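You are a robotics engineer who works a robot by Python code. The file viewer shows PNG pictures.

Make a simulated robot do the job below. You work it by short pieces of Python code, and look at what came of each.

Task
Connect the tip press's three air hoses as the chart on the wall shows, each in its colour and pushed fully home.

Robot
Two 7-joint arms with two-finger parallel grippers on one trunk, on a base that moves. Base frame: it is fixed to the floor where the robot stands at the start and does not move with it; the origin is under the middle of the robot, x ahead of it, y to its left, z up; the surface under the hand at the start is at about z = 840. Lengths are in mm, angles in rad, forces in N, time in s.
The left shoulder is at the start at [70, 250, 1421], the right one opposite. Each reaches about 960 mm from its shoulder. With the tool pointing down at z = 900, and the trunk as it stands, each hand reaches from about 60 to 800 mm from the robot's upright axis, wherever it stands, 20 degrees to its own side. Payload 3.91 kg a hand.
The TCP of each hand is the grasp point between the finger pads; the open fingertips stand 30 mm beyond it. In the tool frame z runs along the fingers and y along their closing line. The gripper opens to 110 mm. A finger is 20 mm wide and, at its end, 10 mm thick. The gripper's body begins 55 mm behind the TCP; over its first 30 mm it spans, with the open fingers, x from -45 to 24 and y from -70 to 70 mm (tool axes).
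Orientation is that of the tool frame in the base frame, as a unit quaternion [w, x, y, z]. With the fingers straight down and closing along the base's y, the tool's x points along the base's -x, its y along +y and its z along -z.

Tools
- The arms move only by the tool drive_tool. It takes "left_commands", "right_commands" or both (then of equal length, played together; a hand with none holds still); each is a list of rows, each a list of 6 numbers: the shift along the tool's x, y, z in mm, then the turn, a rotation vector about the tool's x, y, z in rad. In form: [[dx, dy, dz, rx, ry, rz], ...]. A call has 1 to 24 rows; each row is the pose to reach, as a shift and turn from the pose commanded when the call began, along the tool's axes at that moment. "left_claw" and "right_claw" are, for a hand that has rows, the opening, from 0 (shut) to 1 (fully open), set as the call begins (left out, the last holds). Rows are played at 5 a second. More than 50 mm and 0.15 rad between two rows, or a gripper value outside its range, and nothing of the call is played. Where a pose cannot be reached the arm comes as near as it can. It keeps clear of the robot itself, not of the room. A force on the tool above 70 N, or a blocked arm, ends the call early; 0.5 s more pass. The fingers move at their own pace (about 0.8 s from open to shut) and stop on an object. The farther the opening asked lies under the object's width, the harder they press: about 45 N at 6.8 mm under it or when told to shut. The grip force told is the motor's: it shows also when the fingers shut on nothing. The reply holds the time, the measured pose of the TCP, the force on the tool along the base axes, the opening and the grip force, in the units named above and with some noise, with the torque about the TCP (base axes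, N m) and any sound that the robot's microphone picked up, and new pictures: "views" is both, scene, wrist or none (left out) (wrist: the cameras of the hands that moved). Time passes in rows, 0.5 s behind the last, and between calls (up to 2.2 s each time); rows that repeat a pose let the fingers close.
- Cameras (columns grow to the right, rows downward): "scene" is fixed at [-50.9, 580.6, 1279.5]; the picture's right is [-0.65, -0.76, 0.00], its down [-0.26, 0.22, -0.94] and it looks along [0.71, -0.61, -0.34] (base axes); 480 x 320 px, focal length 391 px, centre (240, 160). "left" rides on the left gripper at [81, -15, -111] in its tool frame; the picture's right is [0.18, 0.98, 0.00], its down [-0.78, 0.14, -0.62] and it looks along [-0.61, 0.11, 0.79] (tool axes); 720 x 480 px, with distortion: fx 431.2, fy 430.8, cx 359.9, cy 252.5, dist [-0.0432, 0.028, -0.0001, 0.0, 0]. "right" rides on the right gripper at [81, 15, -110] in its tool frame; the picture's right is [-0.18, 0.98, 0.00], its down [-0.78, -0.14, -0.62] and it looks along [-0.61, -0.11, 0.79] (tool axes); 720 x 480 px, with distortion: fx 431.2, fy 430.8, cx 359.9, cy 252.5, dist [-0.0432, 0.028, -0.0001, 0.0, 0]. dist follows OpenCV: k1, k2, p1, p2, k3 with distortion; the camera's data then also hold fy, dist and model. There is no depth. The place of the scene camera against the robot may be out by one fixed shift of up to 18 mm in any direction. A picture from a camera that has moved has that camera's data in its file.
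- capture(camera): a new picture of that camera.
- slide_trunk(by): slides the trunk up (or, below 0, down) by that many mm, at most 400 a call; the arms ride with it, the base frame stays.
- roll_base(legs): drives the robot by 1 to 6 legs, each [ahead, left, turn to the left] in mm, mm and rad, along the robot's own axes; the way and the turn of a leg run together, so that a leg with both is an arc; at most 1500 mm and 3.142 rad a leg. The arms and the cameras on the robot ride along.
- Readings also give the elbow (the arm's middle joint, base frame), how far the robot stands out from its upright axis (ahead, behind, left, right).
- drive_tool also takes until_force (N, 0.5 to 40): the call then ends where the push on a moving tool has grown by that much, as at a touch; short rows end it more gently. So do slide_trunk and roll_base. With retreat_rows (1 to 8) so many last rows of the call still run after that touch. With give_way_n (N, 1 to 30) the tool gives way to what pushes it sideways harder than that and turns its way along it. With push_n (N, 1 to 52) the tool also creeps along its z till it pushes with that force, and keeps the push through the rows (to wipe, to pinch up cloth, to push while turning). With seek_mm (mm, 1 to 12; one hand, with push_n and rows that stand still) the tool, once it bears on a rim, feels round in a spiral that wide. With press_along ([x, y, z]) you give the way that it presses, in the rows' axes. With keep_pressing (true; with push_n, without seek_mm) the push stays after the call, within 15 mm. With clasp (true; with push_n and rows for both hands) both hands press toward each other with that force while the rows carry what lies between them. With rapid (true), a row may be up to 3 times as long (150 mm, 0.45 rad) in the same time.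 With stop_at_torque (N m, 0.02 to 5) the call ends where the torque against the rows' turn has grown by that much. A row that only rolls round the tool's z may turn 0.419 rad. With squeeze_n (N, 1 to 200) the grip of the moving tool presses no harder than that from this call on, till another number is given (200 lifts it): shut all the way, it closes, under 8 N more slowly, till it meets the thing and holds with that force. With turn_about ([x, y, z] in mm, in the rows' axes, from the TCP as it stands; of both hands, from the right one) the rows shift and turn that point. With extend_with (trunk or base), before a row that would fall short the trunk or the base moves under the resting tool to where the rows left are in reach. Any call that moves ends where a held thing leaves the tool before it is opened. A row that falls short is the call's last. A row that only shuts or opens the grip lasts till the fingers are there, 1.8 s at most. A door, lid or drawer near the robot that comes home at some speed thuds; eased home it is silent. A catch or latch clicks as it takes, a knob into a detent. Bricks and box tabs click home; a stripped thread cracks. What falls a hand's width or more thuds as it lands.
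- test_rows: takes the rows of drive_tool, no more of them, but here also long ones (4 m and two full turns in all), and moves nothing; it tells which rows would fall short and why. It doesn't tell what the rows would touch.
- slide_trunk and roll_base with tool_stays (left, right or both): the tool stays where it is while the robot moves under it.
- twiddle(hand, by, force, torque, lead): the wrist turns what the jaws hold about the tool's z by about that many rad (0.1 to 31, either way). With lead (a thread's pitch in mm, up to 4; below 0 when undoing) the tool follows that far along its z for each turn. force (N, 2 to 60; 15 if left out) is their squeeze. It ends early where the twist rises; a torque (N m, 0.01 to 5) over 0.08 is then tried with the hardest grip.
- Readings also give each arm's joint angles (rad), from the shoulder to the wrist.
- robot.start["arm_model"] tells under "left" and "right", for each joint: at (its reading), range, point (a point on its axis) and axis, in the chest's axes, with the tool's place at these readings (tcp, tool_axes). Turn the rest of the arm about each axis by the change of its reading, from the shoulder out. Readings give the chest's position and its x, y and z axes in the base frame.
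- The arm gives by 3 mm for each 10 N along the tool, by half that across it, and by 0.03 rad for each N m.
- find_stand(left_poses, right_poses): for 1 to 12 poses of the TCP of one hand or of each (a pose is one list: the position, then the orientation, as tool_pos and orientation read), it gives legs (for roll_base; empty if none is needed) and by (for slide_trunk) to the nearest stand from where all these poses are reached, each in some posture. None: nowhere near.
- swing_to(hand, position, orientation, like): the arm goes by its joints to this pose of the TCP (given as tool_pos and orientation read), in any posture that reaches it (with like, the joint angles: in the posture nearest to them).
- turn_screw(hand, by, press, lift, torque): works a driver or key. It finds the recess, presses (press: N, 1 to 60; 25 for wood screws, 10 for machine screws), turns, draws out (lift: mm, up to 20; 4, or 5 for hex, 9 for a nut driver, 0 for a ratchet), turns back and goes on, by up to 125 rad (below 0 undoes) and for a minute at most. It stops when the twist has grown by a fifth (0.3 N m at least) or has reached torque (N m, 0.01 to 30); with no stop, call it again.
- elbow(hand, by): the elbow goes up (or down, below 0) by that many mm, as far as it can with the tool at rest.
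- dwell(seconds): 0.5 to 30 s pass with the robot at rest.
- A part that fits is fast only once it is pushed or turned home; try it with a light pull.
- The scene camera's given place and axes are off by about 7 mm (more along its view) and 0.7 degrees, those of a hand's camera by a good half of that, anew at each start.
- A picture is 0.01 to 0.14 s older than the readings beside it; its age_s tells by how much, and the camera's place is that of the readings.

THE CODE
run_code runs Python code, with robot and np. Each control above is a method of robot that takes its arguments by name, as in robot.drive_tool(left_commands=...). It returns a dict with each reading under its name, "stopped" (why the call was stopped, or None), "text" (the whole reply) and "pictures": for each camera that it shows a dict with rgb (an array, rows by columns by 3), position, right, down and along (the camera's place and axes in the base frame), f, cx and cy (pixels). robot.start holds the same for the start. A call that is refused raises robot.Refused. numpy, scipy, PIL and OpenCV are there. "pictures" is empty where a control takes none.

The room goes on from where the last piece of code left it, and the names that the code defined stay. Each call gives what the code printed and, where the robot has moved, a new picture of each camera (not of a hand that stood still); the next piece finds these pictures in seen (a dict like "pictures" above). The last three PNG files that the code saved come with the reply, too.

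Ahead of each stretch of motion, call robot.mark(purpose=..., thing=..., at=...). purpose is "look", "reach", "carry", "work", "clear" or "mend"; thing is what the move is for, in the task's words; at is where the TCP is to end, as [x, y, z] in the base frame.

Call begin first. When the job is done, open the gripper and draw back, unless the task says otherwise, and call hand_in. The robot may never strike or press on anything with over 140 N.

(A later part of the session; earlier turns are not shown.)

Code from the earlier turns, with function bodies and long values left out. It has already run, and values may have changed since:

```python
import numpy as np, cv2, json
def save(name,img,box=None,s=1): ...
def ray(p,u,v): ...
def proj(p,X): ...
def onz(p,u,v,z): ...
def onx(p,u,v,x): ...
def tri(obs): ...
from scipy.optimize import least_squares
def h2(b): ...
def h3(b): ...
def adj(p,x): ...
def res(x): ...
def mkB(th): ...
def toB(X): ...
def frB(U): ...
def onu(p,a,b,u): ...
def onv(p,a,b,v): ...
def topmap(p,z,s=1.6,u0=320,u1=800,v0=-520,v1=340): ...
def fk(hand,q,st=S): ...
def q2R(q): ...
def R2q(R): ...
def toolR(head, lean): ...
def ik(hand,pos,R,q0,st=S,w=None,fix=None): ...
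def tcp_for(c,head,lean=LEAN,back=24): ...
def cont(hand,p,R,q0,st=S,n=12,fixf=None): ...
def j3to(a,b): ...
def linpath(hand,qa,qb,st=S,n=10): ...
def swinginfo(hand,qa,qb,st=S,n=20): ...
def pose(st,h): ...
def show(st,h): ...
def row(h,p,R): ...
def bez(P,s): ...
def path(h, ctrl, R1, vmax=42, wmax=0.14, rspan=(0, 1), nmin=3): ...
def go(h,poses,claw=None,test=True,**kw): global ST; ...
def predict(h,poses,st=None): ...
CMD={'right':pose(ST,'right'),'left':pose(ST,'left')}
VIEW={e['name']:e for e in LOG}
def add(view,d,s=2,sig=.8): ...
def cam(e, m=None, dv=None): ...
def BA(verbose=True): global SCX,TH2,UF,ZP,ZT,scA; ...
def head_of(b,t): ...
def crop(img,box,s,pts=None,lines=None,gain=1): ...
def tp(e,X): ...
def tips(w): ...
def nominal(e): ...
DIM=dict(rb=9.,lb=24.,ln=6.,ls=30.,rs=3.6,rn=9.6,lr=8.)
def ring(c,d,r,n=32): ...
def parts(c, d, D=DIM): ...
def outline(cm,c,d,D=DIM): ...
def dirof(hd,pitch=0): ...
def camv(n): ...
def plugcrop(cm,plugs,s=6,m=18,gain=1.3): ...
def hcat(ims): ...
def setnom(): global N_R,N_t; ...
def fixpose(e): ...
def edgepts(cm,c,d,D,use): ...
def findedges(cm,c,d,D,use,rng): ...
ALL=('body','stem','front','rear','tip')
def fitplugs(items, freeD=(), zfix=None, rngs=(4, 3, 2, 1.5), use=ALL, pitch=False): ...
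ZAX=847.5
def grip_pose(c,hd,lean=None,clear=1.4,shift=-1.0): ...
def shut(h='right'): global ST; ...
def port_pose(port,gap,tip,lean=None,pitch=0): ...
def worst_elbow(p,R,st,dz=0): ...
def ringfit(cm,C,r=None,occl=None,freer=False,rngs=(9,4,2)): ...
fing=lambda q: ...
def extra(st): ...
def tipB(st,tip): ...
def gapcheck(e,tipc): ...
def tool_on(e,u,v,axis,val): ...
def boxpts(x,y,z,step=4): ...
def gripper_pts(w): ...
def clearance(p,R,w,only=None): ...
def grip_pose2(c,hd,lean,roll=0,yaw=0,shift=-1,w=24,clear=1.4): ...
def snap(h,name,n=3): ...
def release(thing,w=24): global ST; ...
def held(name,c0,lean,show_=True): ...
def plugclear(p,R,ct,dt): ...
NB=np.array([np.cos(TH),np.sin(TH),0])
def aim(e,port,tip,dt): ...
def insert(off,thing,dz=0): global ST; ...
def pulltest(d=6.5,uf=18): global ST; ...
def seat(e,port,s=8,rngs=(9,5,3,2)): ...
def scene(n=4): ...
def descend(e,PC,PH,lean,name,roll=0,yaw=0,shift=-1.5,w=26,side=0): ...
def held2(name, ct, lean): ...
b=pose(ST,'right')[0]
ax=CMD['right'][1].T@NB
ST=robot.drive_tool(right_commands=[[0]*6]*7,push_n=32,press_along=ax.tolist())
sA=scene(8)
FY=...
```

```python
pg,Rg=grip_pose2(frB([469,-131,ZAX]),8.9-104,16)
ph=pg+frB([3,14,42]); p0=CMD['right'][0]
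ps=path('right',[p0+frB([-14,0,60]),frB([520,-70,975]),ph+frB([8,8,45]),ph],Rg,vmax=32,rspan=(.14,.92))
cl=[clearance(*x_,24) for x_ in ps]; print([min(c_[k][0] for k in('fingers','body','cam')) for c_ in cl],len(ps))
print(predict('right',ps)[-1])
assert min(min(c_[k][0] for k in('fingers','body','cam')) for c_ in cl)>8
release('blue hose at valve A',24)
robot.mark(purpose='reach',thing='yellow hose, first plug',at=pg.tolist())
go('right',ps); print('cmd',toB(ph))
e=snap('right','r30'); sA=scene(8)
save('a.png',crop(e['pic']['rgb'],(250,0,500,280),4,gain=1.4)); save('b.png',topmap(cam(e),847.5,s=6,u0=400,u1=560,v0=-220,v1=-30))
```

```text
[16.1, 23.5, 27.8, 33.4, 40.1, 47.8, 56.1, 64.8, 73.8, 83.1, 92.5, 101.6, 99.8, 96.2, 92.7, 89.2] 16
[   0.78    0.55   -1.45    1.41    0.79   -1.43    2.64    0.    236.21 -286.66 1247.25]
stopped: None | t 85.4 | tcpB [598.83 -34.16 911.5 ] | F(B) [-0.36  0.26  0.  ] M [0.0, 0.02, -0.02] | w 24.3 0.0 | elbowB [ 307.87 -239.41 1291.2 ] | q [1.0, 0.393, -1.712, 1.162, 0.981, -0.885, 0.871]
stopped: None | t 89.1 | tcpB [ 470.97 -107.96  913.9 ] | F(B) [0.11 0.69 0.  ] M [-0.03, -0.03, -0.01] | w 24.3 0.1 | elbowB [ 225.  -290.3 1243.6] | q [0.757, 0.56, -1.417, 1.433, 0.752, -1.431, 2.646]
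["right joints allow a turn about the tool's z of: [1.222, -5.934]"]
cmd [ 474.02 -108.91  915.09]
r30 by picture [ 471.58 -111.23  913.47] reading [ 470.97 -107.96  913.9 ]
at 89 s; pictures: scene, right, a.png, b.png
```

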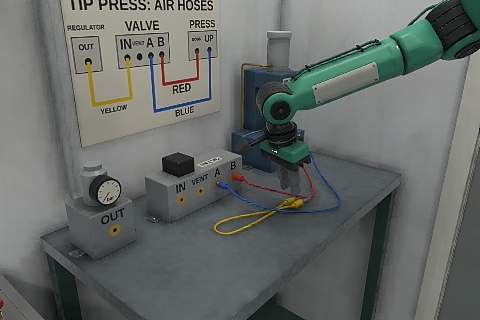

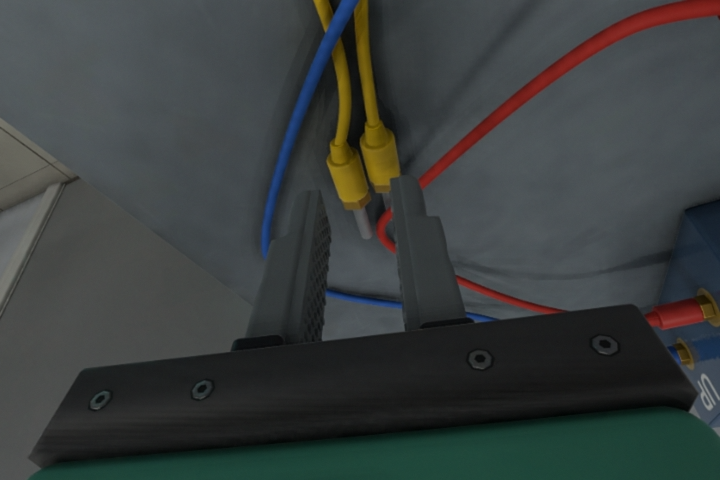

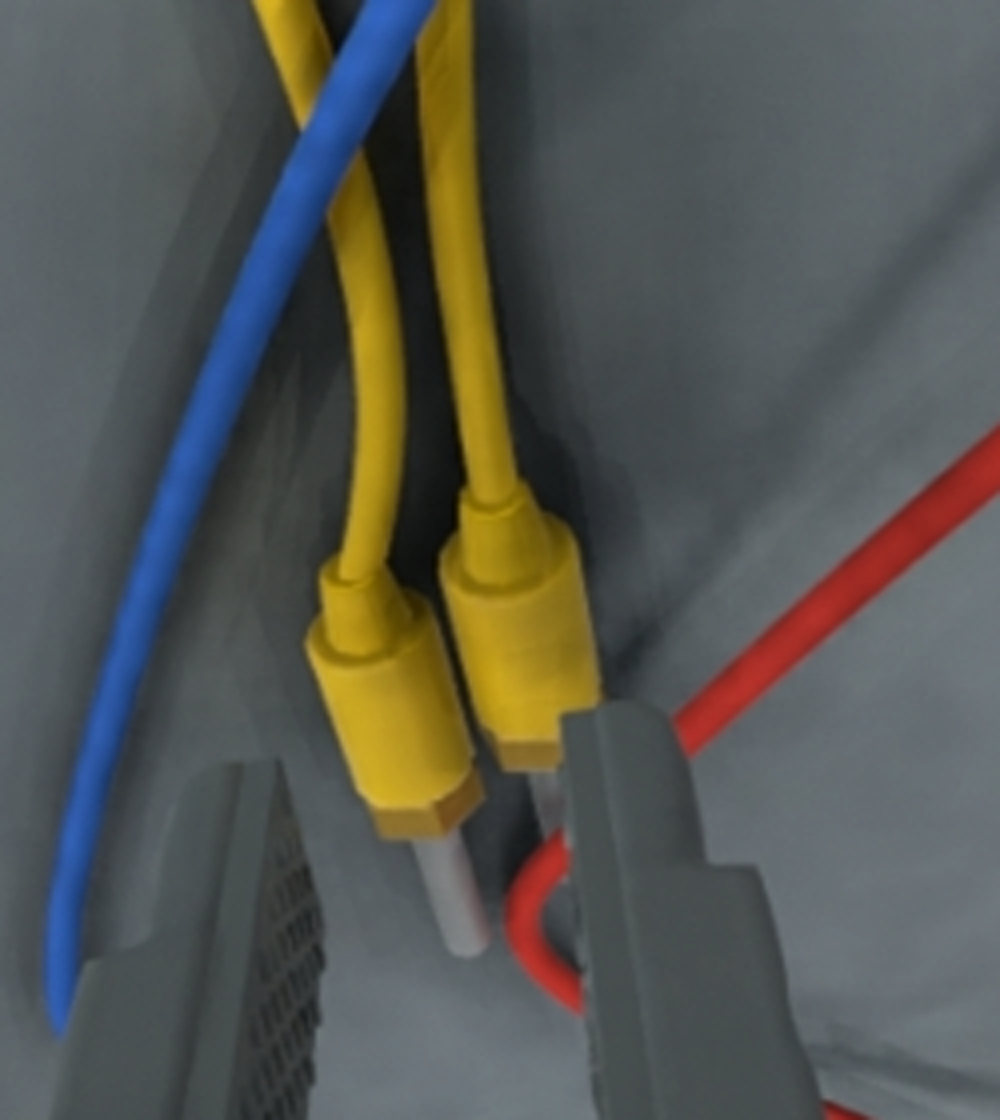

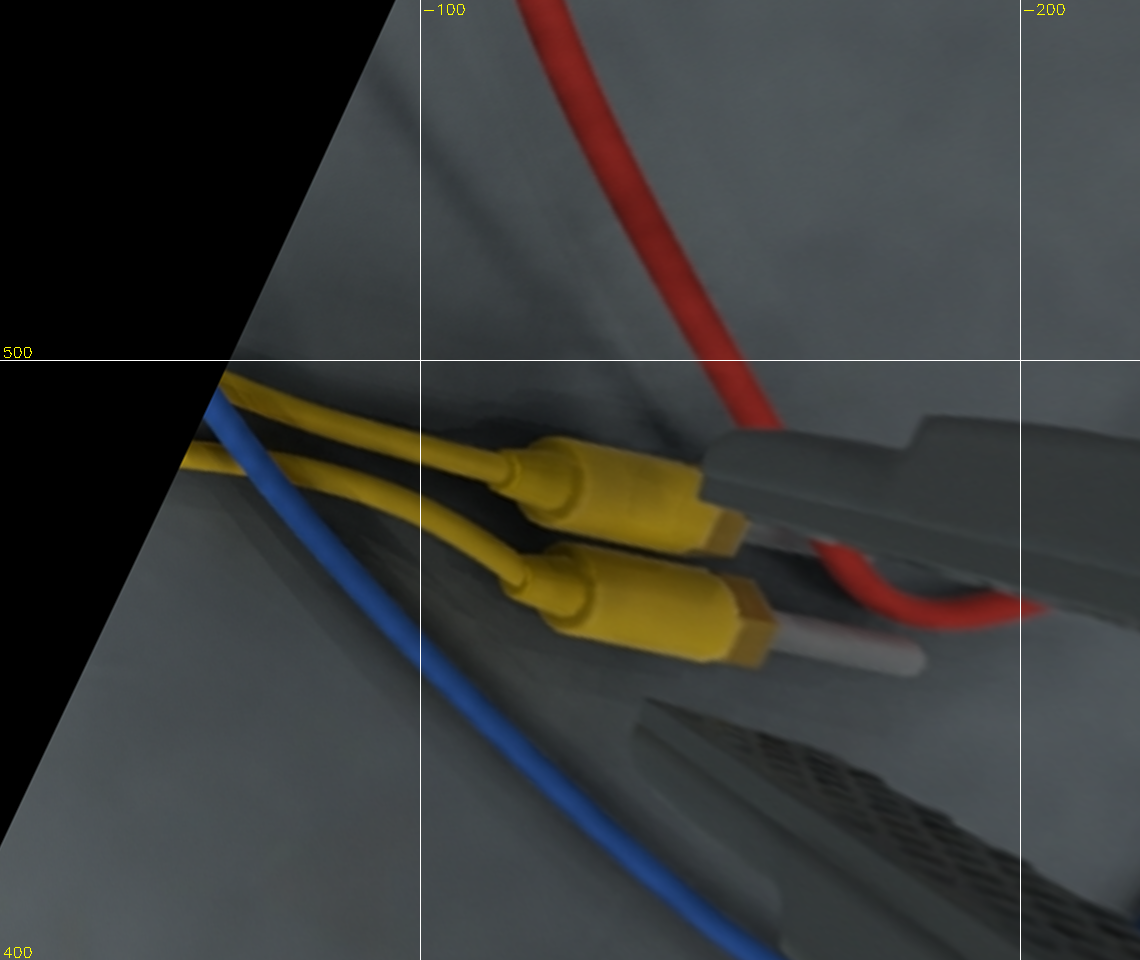

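```python
save('c.png',hcat([crop(e['pic']['rgb'],(635,275,720,385),8,gain=1.8)]))
def ymask(rgb):
    im=rgb.astype(float); return ((im[...,0]+im[...,1])/2-im[...,2])
def ypts(cm,z=842.5,thr=70):
    yy,xx=np.nonzero(ymask(cm['rgb'])>thr); U=np.array([toB(onz(cm,a,b,z)) for a,b in zip(xx,yy)]); return U
for nm,cm_ in(('scene',sA),('r25',cam(VIEW['r25'])),('r24',cam(VIEW['r24']))):
    U=ypts(cm_); U=U[(U[:,0]>440)&(U[:,0]<575)&(U[:,1]>-60)&(U[:,1]<100)]
    o=[]
    for v in(-30,0,20,35,50,60):
        s_=U[np.abs(U[:,1]-v)<2,0]; o.append((v,s_[s_<(512 if v>-10 else 497)].mean().round(1) if (s_<(512 if v>-10 else 497)).any() else None,s_[s_>(512 if v>-10 else 497)].mean().round(1) if (s_>(512 if v>-10 else 497)).any() else None))
    print(nm,[(a,None if b is None else float(b),None if c_ is None else float(c_)) for a,b,c_ in o],'apex',U[U[:,1]>U[:,1].max()-4].mean(0))
save('b.png',topmap(sA,842.5,s=3,u0=340,u1=660,v0=-200,v1=330))
```

```text
scene [(-30, 485.9, None), (0, 488.4, 529.9), (20, 490.4, 539.9), (35, 492.9, 543.1), (50, 496.0, 544.1), (60, 498.4, 540.2)] apex [519.61  71.89 842.5 ]
r25 [(-30, None, None), (0, None, 530.7), (20, None, 538.8), (35, None, 542.2), (50, None, 542.3), (60, None, 539.5)] apex [525.78  72.4  842.5 ]
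r24 [(-30, None, None), (0, None, None), (20, None, None), (35, None, None), (50, None, None), (60, None, None)] apex [520.96  72.57 842.5 ]
at 89 s; pictures: c.png, b.png
```

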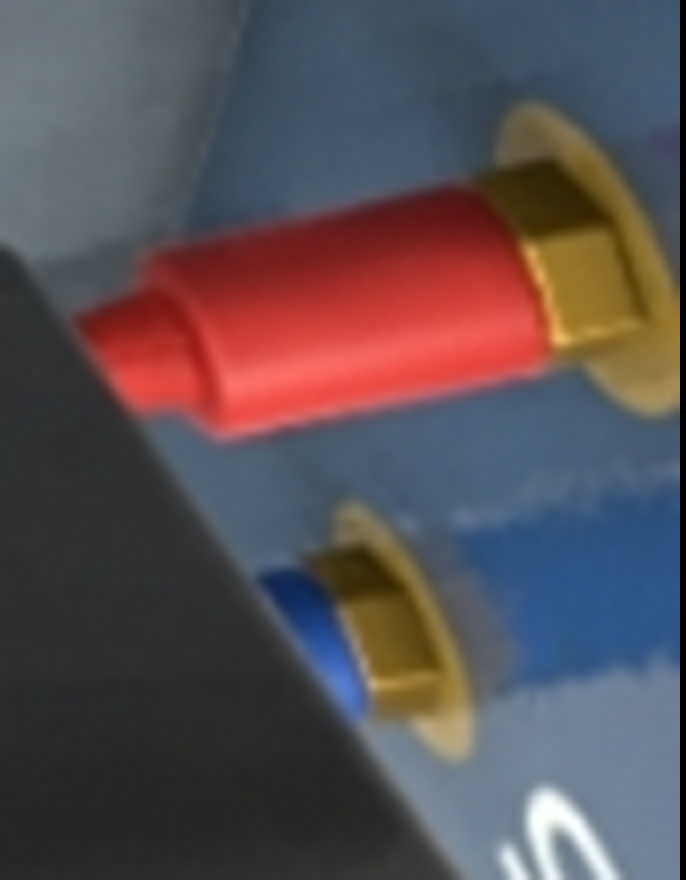

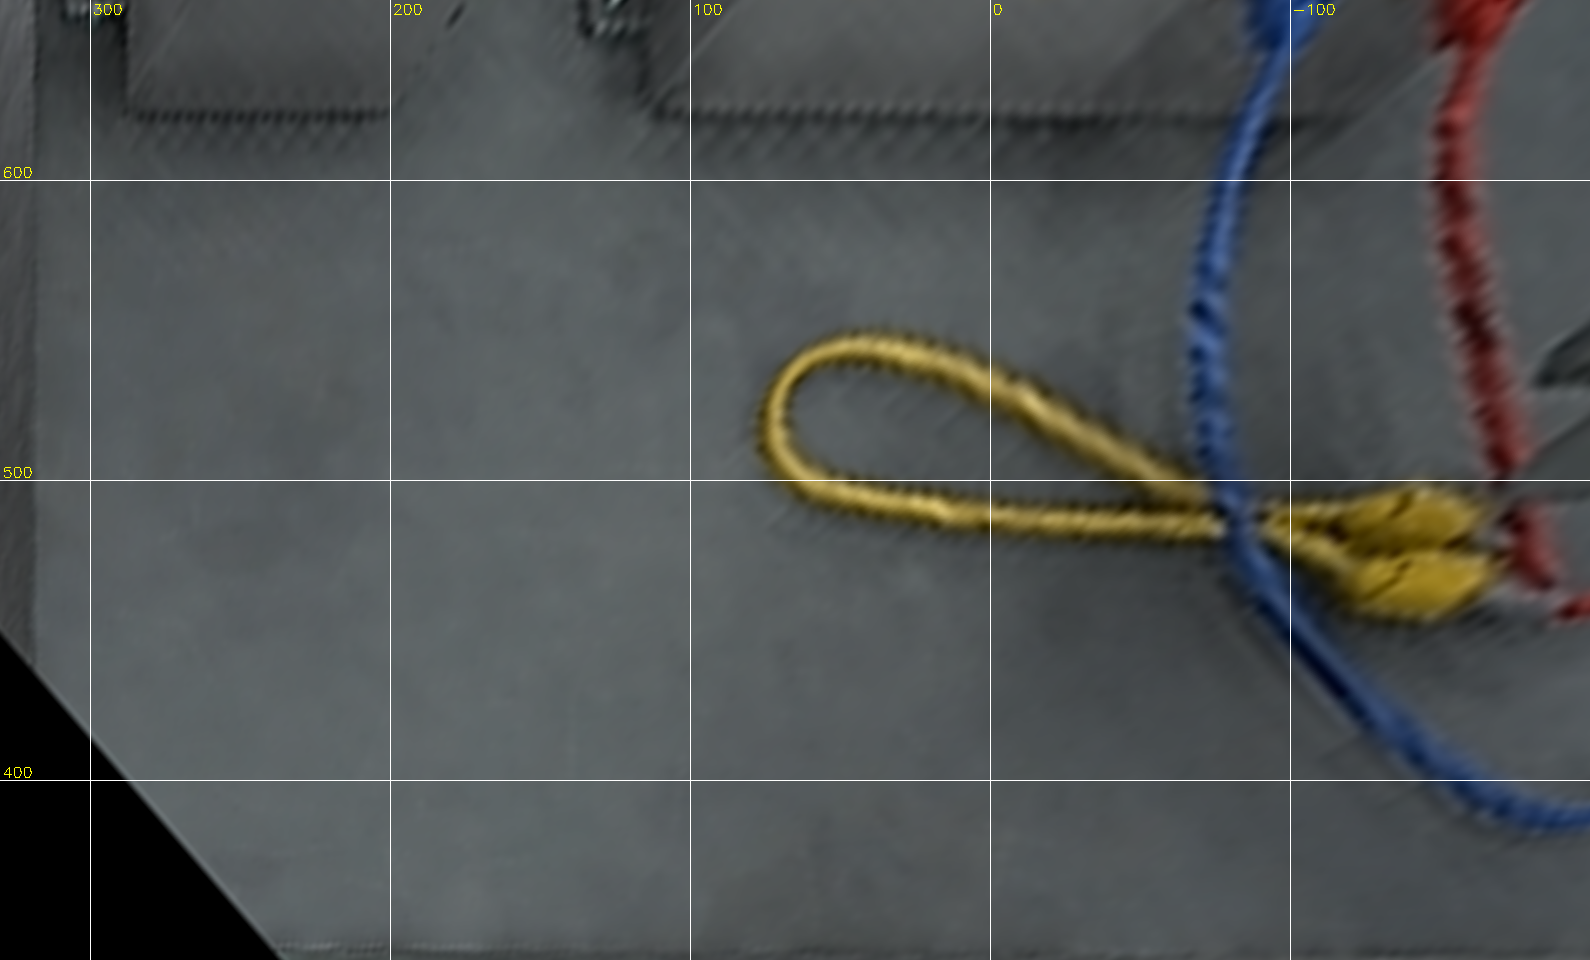

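```python
Rk=toolR(8.9-95,16); l=np.radians(16)
def tip_pose(U,R,clear): # fingertip middle over U=(u,v), lowest corner 'clear' above the bench
    return frB([U[0],U[1],840+clear+10*np.sin(l)])-R[:,2]*30
pk=tip_pose((517.5,38),Rk,1.2); pe=tip_pose((497,217),Rk,1.2); ph=pk+frB([0,0,26])
CMD['right']=(e['pose'][0],CMD['right'][1]); p0=CMD['right'][0]
ps=path('right',[p0+frB([8,30,25]),ph+frB([-3,-15,40]),ph],Rk,vmax=34)
print([toB(x_[0]).round().tolist() for x_ in ps])
t=robot.test_rows(right_commands=[row('right',*x_) for x_ in ps+[(pk,Rk),(pe,Rk)]])['text']; print(t,clearance(pe,Rk,36),clearance(pk,Rk,36))
assert 'every row' in t
robot.mark(purpose='reach',thing='yellow hose, its loop',at=pk.tolist())
go('right',ps,claw=11/110); print('cmd',toB(ph))
e=snap('right','r31')
U=ypts(cam(e)); U=U[(U[:,0]>440)&(U[:,0]<575)&(U[:,1]>-60)&(U[:,1]<100)]
for v in(20,35,50,60):
    s_=U[np.abs(U[:,1]-v)<2,0]; print(v,s_[s_<515].mean().round(1),s_[s_>515].mean().round(1))
print('apex',U[U[:,1]>U[:,1].max()-4].mean(0))
```

```text
[[475.0, -100.0, 920.0], [483.0, -74.0, 928.0], [492.0, -44.0, 931.0], [501.0, -14.0, 929.0], [509.0, 15.0, 923.0], [516.0, 38.0, 910.0], [518.0, 46.0, 899.0]]
every row is in reach {'fingers': (85.3, 'gauge'), 'table': 1.2, 'body': (62.6, 'gauge'), 'cam': (80.7, 'reg')} {'fingers': (65.6, 'valve'), 'table': 1.2, 'body': (44.4, 'valve'), 'cam': (56.4, 'gauge')}
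stopped: None | t 90.9 | tcpB [518.11  47.01 898.9 ] | F(B) [-0.35  0.36 -0.4 ] M [-0.02, 0.03, 0.02] | w 11.5 0.1 | elbowB [ 288.56 -160.37 1222.8 ] | q [0.805, 0.199, -1.491, 1.166, 0.716, -1.443, 2.606]
["right joints allow a turn about the tool's z of: [0.873, -5.76]"]
cmd [518.22  46.24 898.79]
r31 by picture [519.82  46.25 898.13] reading [518.11  47.01 898.9 ]
20 489.6 540.5
35 491.6 543.6
50 495.3 543.4
60 499.6 540.2
apex [520.32  72.48 842.5 ]
at 91 s; pictures: scene, right
```

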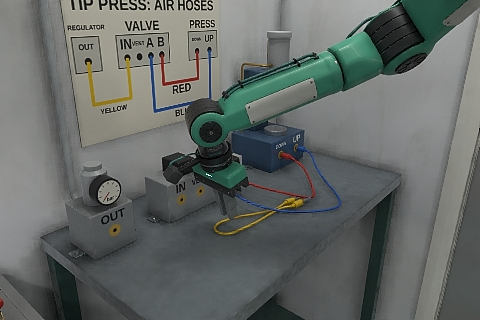

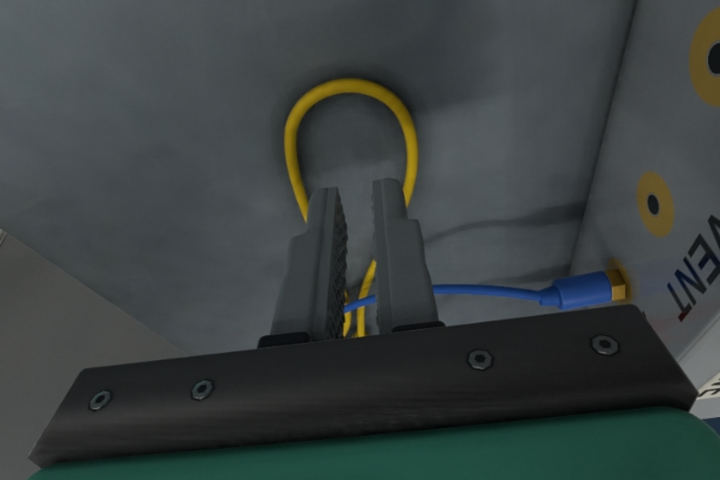

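```python
CMD['right']=(e['pose'][0],CMD['right'][1])
ps=path('right',[pk+[0,0,12],pk],Rk,vmax=16)
go('right',ps); print('cmd',toB(pk))
e=snap('right','r32'); print(clearance(*e['pose'],11.5))
save('a.png',crop(e['pic']['rgb'],(250,80,470,280),5,gain=1.6))
```

```text
stopped: None | t 91.9 | tcpB [516.8   48.33 874.2 ] | F(B) [-0.56  0.29  0.  ] M [-0.02, 0.0, 0.01] | w 11.5 0.1 | elbowB [ 283.22 -146.68 1212.6 ] | q [0.778, 0.168, -1.492, 1.084, 0.696, -1.393, 2.585]
["right joints allow a turn about the tool's z of: [0.873, -5.76]"]
cmd [518.22  46.24 872.79]
r32 by picture [519.44  46.94 874.38] reading [516.8   48.33 874.2 ]
{'fingers': (77.6, 'valve'), 'table': 2.5, 'body': (44.4, 'valve'), 'cam': (57.1, 'gauge')}
at 92 s; pictures: scene, right, a.png
```

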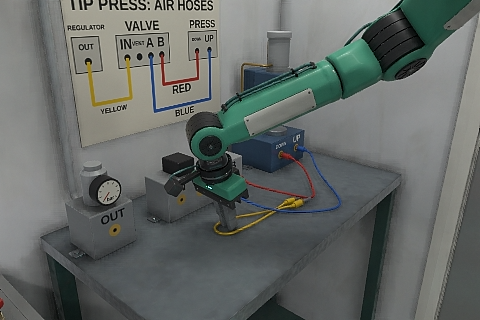

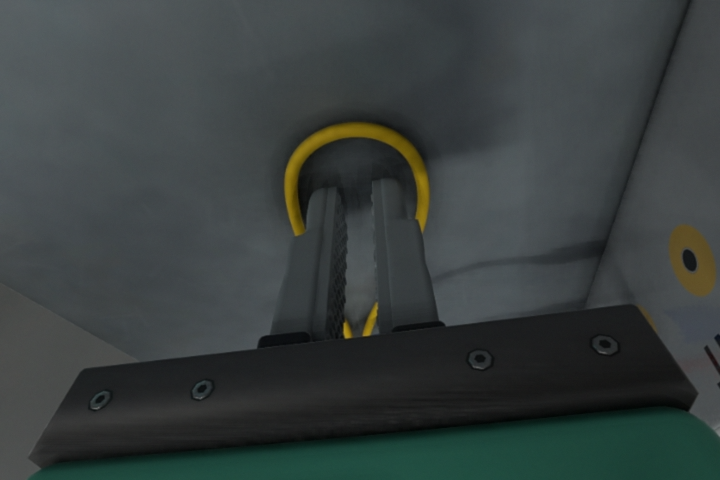

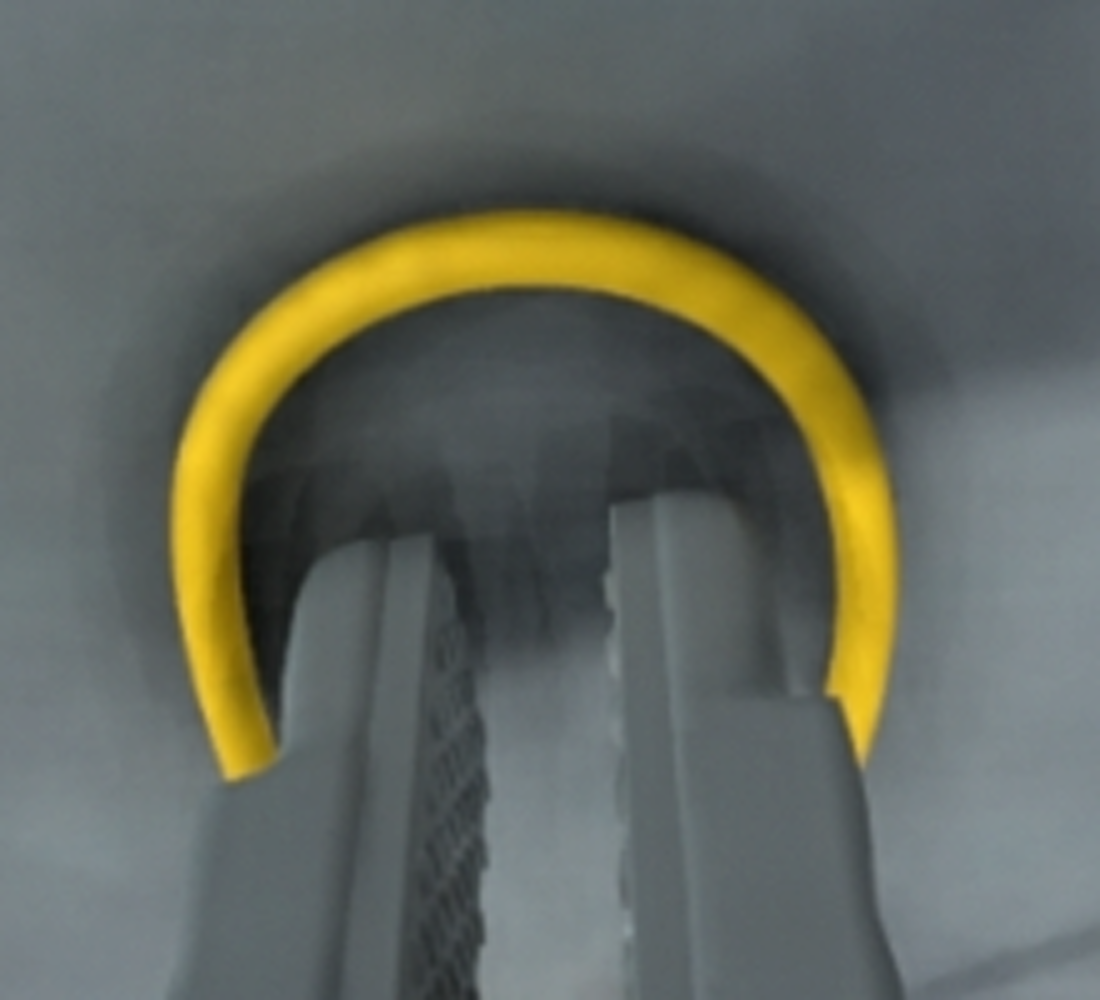

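```python
CMD['right']=(e['pose'][0],CMD['right'][1]); p0=CMD['right'][0]
z=p0[2]-2.0; U0=toB(p0); U1=toB(pe)
fr=np.cumsum([4,9,16,22,24,24,24,22,16,9]); fr=fr/fr[-1]
ps=[(frB([U0[0]+(U1[0]-U0[0])*f,U0[1]+(U1[1]-U0[1])*f,z]),Rk) for f in fr]
robot.mark(purpose='work',thing='yellow hose, drawn out from under the blue and red hoses',at=ps[-1][0].tolist())
go('right',ps,claw=30/110)
e=snap('right','r33'); print(clearance(*e['pose'],30)); sA=scene(8)
save('b.png',topmap(sA,845,s=2.6,u0=340,u1=660,v0=-250,v1=330)); save('a.png',sA['rgb'],(130,170,330,290),7)
```

```text
stopped: None | t 94.3 | tcpB [493.58 228.39 873.1 ] | F(B) [-0.7  -1.21  4.1 ] M [-0.04, 0.02, 0.02] | w 30.5 0.1 | elbowB [ 290.61    7.83 1213.1 ] | q [0.745, -0.222, -1.529, 0.777, 0.656, -1.419, 2.681]
["right joints allow a turn about the tool's z of: [0.349, -5.76]"]
r33 by picture [496.47 225.75 873.47] reading [493.58 228.39 873.1 ]
{'fingers': (90.4, 'gauge'), 'table': 1.4, 'body': (65.2, 'gauge'), 'cam': (83.6, 'reg')}
at 97 s; pictures: scene, right, b.png, a.png
```

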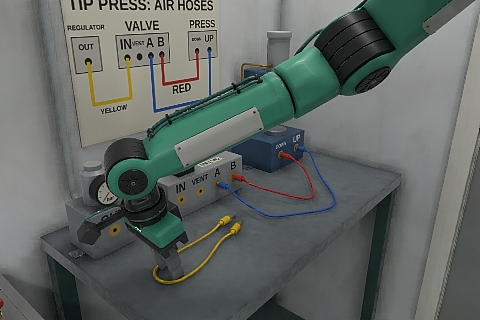

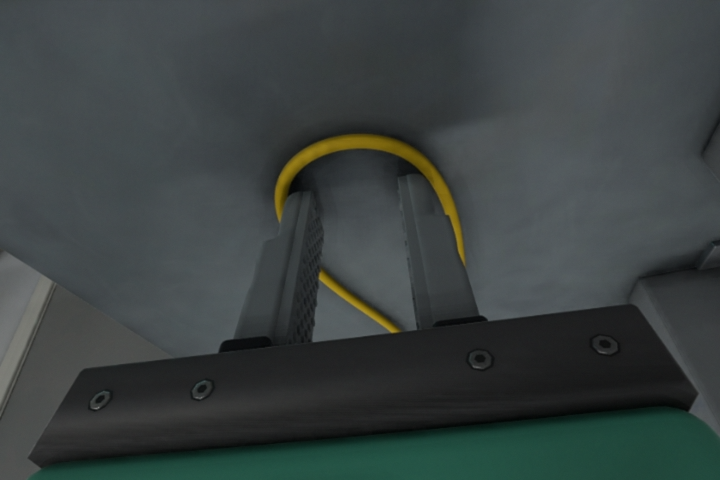

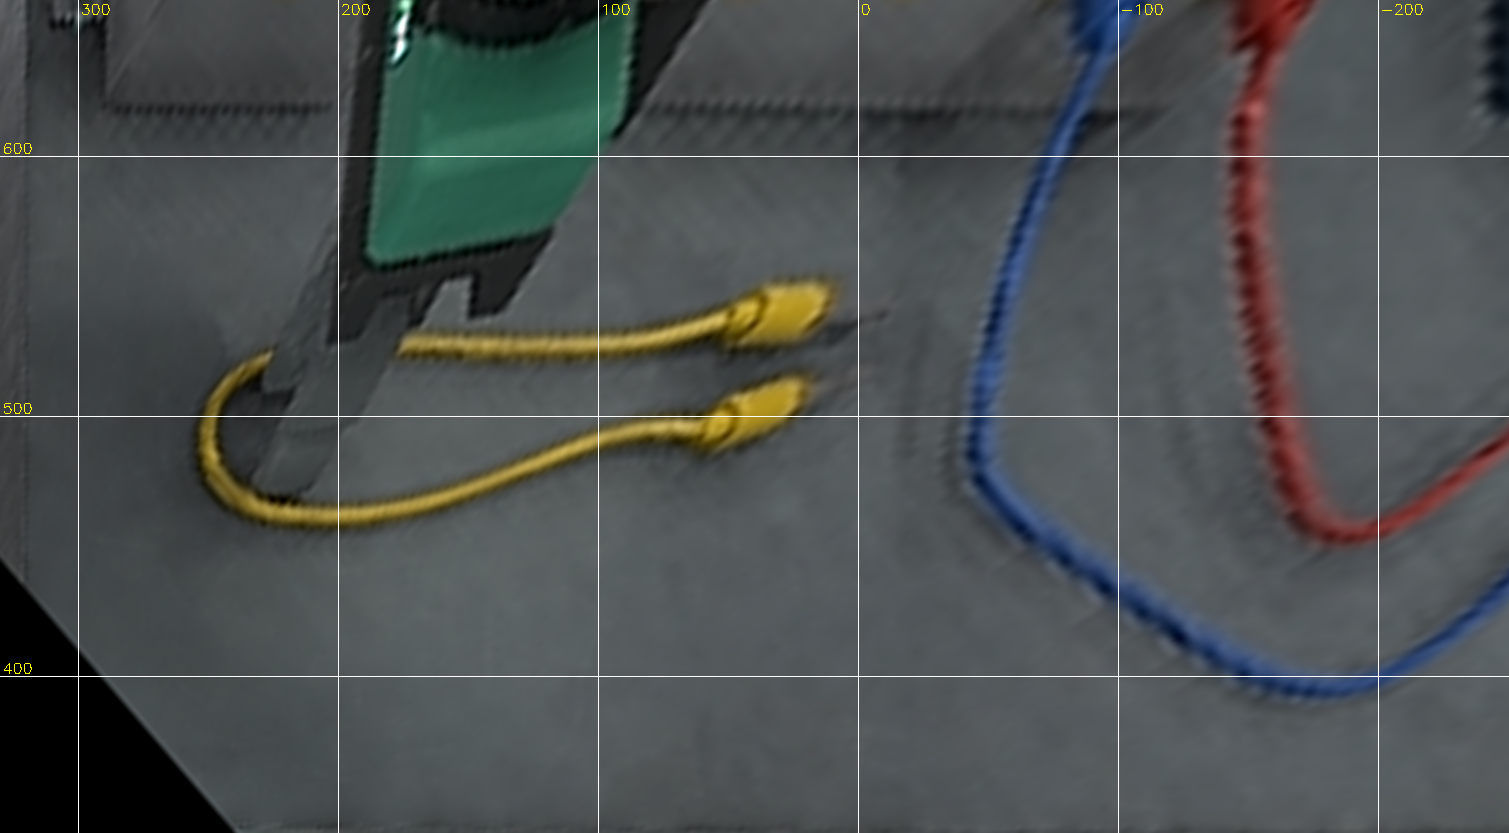

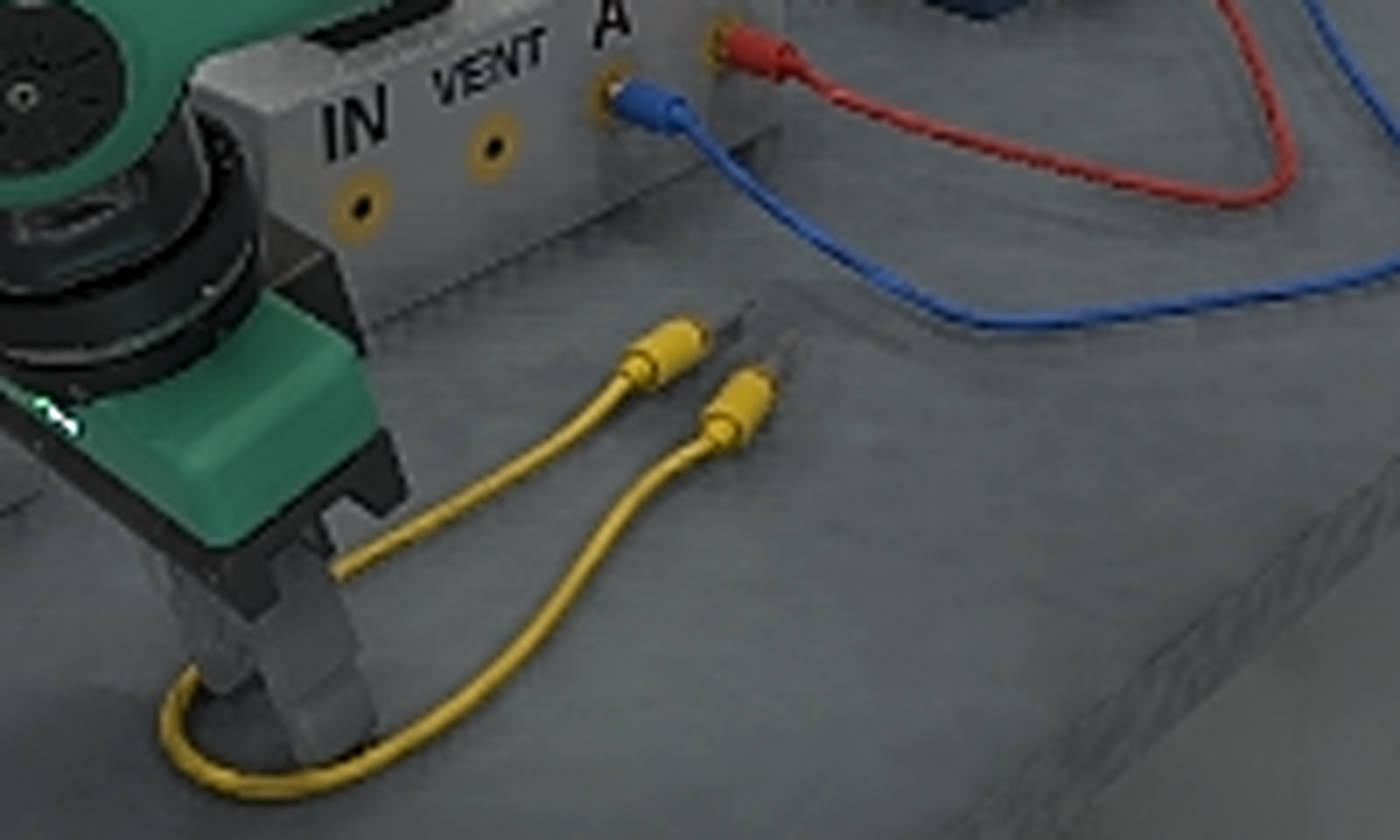

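```python
FY,_,m=fitplugs([[frB([536,30,ZAX]),8.9-80,[sA]],[frB([501,37,ZAX]),8.9-68,[sA]]],zfix=ZAX,rngs=(2,1.5),use=('body','front','rear'))
print([(toB(f[0]),f[1]-8.9) for f in FY]); save('b.png',plugcrop(sA,[(f[0],dirof(f[1])) for f in FY],14,10))
PC,PH=FY[0][0],FY[0][1]; LEAN=24
pg,Rg=grip_pose2(PC,PH,LEAN,shift=-1.5,clear=1.0); tipn=Rg.T@(PC+dirof(PH)*46.15-pg)
pi_,Ri=port_pose(frB([622.5,243.3,884.5]),-30,tipn,lean=LEAN); print('at OUT',clearance(pi_,Ri,13.4),'at pick',clearance(pg,Rg,26))
ph=pg+frB([-2,12,36]); CMD['right']=(e['pose'][0]+[0,0,-1],CMD['right'][1]); p0=CMD['right'][0]
ps=path('right',[p0+frB([2,-14,42]),frB([515,130,940]),ph+frB([-3,20,25]),ph],Rg,vmax=34,rspan=(.15,.9))
t=robot.test_rows(right_commands=[row('right',*x_) for x_ in ps+[(pg,Rg),(pg+[0,0,50],Rg),(pi_-NB*50,Ri),(pi_+NB*12,Ri)]])['text']; print(t)
assert abs(PH-8.9+80)<12
robot.mark(purpose='reach',thing='yellow hose, first plug',at=pg.tolist())
go('right',ps,claw=25/110); print('cmd',toB(ph))
e=snap('right','r34')
F,_,m=fitplugs([[PC,PH,[cam(e)]]],zfix=ZAX,rngs=(12,8,6,4,3,2)); print(toB(F[0][0]),F[0][1]-8.9,m)
save('a.png',plugcrop(cam(e),[(F[0][0],dirof(F[0][1]))],6,55))
```

```text
[(array([536.48,  35.24, 847.5 ]), np.float64(-85.87843732657213)), (array([503.4 ,  25.35, 847.5 ]), np.float64(-82.21719401776738))]
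at OUT {'fingers': (6.9, 'reg'), 'table': 38.1, 'body': (8.5, 'gauge'), 'cam': (119.5, 'gauge')} at pick {'fingers': (56.0, 'valve'), 'table': 1.1, 'body': (30.8, 'valve'), 'cam': (57.0, 'gauge')}
every row is in reach
stopped: None | t 101.5 | tcpB [532.59  61.24 909.2 ] | F(B) [-0.15  0.33  0.  ] M [-0.01, 0.01, 0.01] | w 25.4 0.1 | elbowB [ 308.6  -131.93 1227.1 ] | q [0.846, 0.115, -1.562, 1.1, 0.654, -1.518, 2.512]
["right joints allow a turn about the tool's z of: [1.047, -5.76]"]
cmd [533.57  59.87 908.57]
r34 by picture [534.3   58.82 908.5 ] reading [532.59  61.24 909.2 ]
[535.88  34.98 847.5 ] -83.4847016374361 0.21787652748786857
at 102 s; pictures: scene, right, b.png, a.png
```

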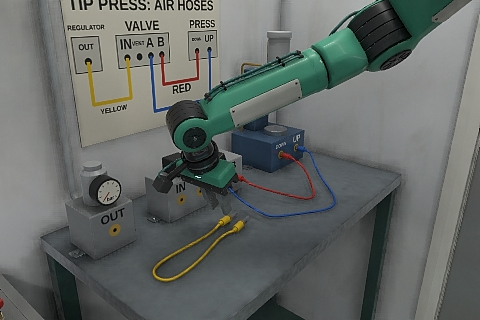

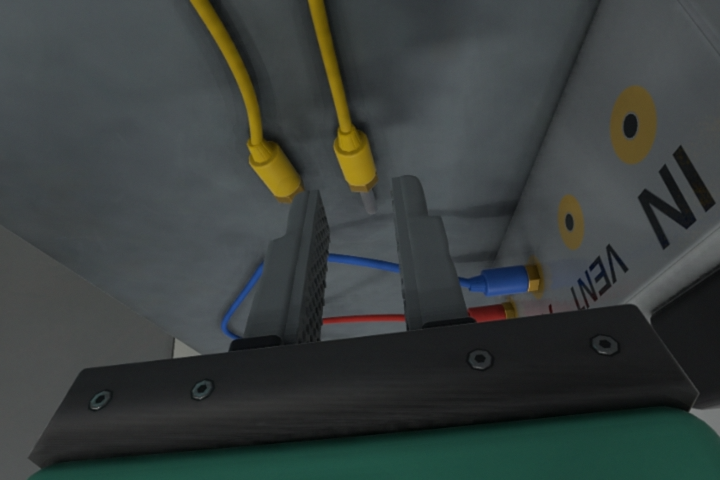

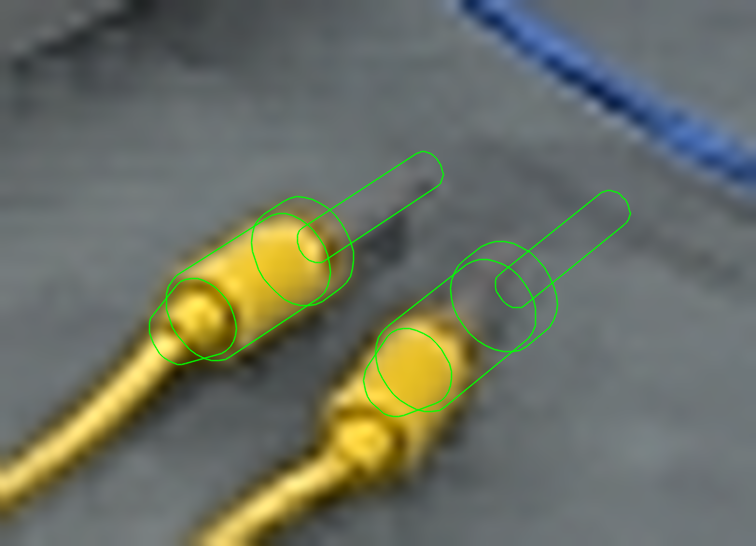

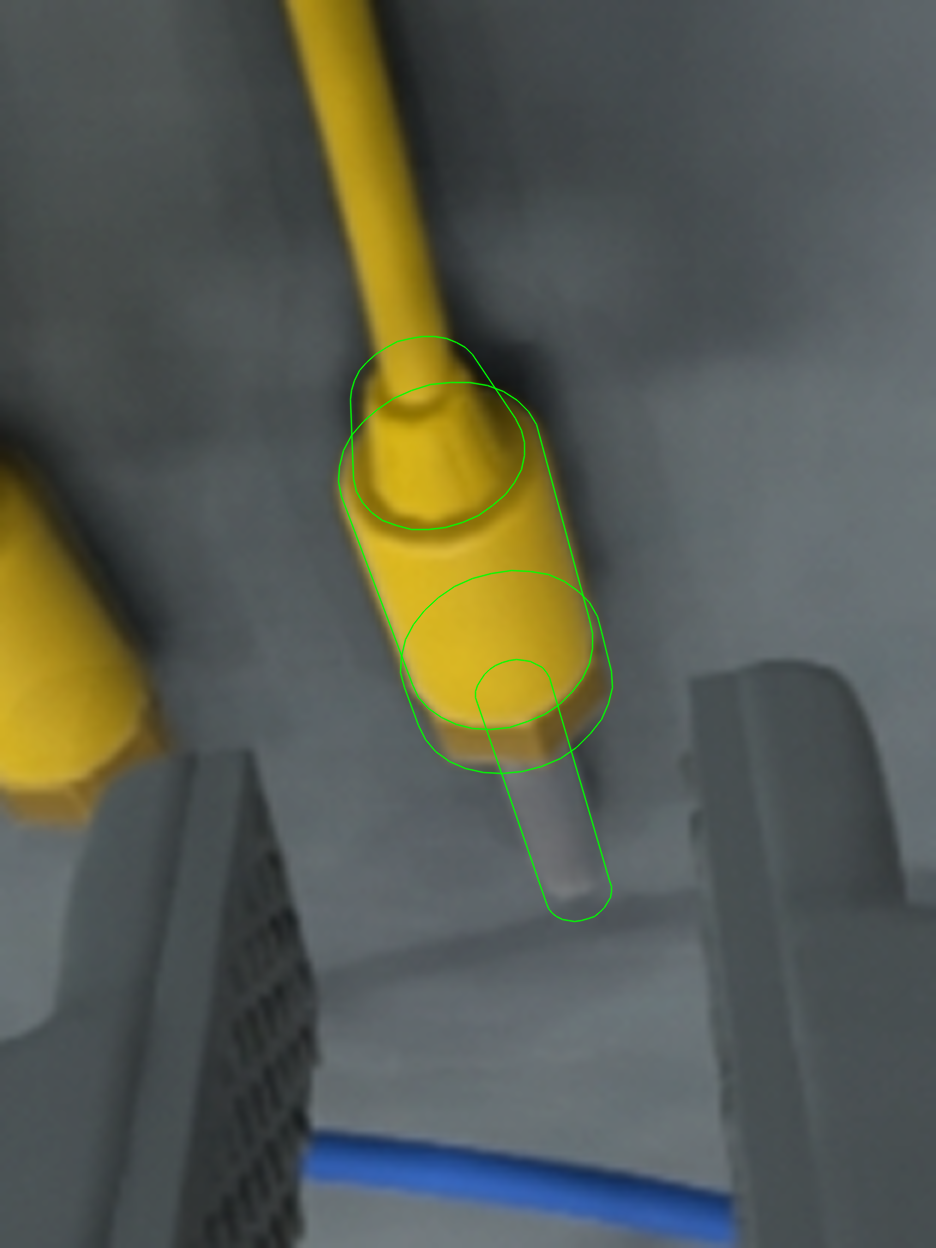

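```python
def fitpitch(cm,c,hd,pitch0=-3,rngs=(5,3,2,1.5),use=ALL):
    def un(z):
        d=dirof(z[2],z[3]); s_=16 if z[3]<0 else -11
        return np.array([z[0],z[1],ZAX-s_*d[2]]),d
    z=np.r_[c[:2],hd,pitch0]
    for rng in rngs:
        tg,nn,ok=findedges(cm,*un(z),DIM,use,rng)
        s=least_squares(lambda z:(((proj(cm,edgepts(cm,*un(z),DIM,use)[0])-tg)*nn).sum(1))[ok]/.5,z,loss='cauchy'); z=s.x
    print(toB(un(z)[0]),'head',z[2]-8.9,'pitch',z[3],'res',np.median(np.abs(s.fun))*.5,'cost',s.cost,ok.sum()); return un(z),z
cm=cam(e); ims=[]
for p0_ in(-2.5,-5):
    pl,zz=fitpitch(cm,F[0][0],F[0][1],p0_,rngs=(3,2,1.5)); ims.append(plugcrop(cm,[pl],8,12))
B_,T_=onz(cm,275,170,ZAX),onz(cm,290,194,ZAX); F1,_,m=fitplugs([[B_,8.9-68,[cm]]],zfix=ZAX,rngs=(8,5,3,2),use=('body','front','rear')); print(toB(F1[0][0]),F1[0][1]-8.9)
ims.append(plugcrop(cm,[(F1[0][0],dirof(F1[0][1]))],8,12))
save('a.png',hcat(ims))
```

```text
[535.83  36.17 848.12] head -83.89021842253952 pitch -2.2329079227471165 res 0.10855962863089166 cost 3.437968241275232 48
[535.84  36.17 848.12] head -83.90774037712697 pitch -2.2170485045464976 res 0.10354736235255986 cost 3.2964928397239097 48
[499.84  35.07 847.5 ] -79.02841815936716
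at 102 s; pictures: a.png
```

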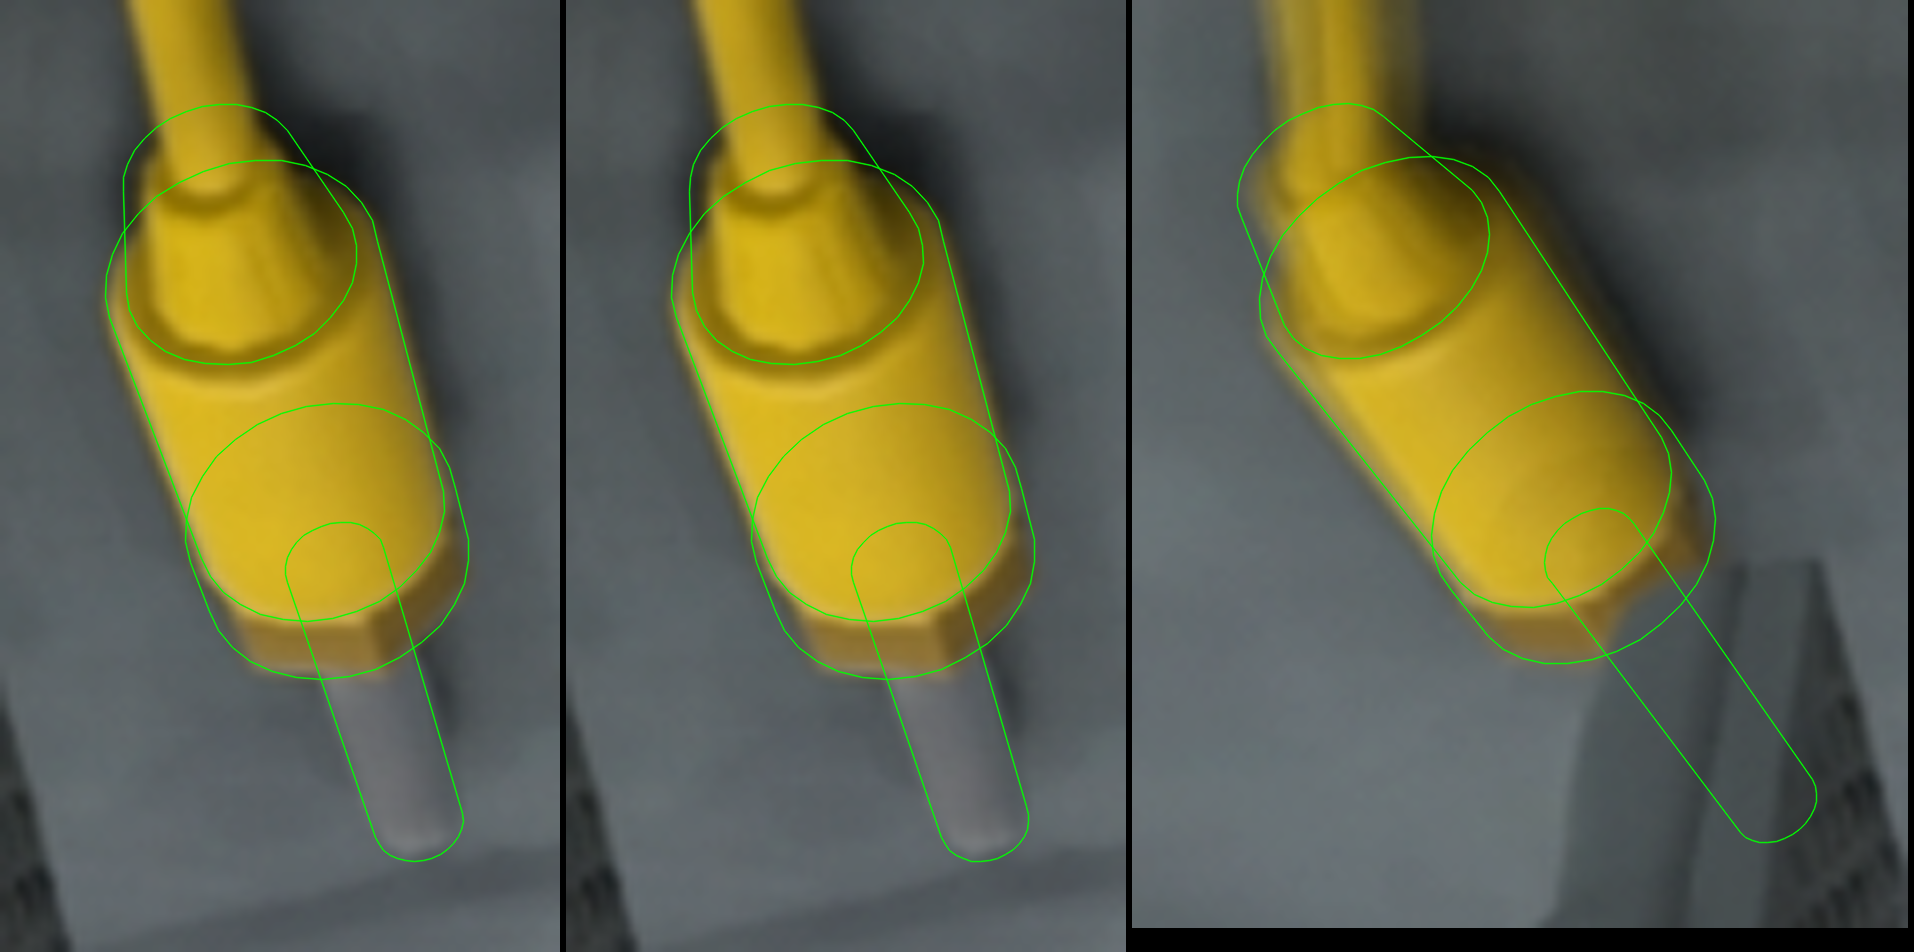

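```python
e=snap('right','r34'); cm=cam(e)
pl,zz=fitpitch(cm,pl[0],zz[2],zz[3],rngs=(3,2,1.5))
F1,_,m=fitplugs([[F1[0][0],F1[0][1],[cm]]],zfix=ZAX,rngs=(8,5,3,2),use=('body','front','rear')); print('neighbour',toB(F1[0][0]),F1[0][1]-8.9)
PC,PH=pl[0].copy(),zz[2]; PC[2]=ZAX
assert np.linalg.norm((PC-F1[0][0])[:2])>32
pg,Rg=grip_pose2(PC,PH,LEAN,shift=-1.5,clear=1.0)
CMD['right']=(e['pose'][0],CMD['right'][1])
ps=path('right',[pg+[0,0,20],pg+[0,0,-.3]],Rg,vmax=16,rspan=(0,.6)); go('right',ps); print('cmd',toB(pg))
e=snap('right','r35'); cm=cam(e)
pl,zz=fitpitch(cm,PC,PH,zz[3],rngs=(7,4,3,2,1.5),use=('stem','front','rear','tip'))
ct=e['pose'][1].T@(pl[0]-e['pose'][0]); dt=e['pose'][1].T@pl[1]; print('in tool',ct,'want',Rg.T@(PC-pg),'axis',dt,np.degrees(np.arctan2(dt[2],-dt[0])))
save('a.png',plugcrop(cm,[pl],6,45))
```

```text
r34 by picture [534.35  59.02 908.49] reading [532.59  61.24 909.2 ]
[535.82  36.33 848.13] head -83.8681601967534 pitch -2.2682693731873673 res 0.09690682827572168 cost 4.488209252495981 49
neighbour [499.16  35.01 847.5 ] -78.91579779558352
stopped: None | t 103.8 | tcpB [534.21  51.57 872.4 ] | F(B) [-0.06 -0.4  -0.3 ] M [-0.01, -0.04, 0.02] | w 25.4 0.1 | elbowB [ 301.62 -118.39 1221.2 ] | q [0.82, 0.087, -1.595, 0.983, 0.642, -1.417, 2.461]
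["right joints allow a turn about the tool's z of: [1.047, -5.585]"]
cmd [534.46  48.92 872.57]
r35 by picture [536.77  49.29 873.07] reading [534.21  51.57 872.4 ]
[536.27  34.37 848.1 ] head -83.5879630140078 pitch -2.146917007211226 res 0.18714423556719678 cost 5.942750381968887 32
in tool [-3.35 -2.41 28.79] want [-1.37 -0.   28.06] axis [-0.9   0.01  0.44] 26.177942564590055
at 104 s; pictures: scene, right, a.png
```

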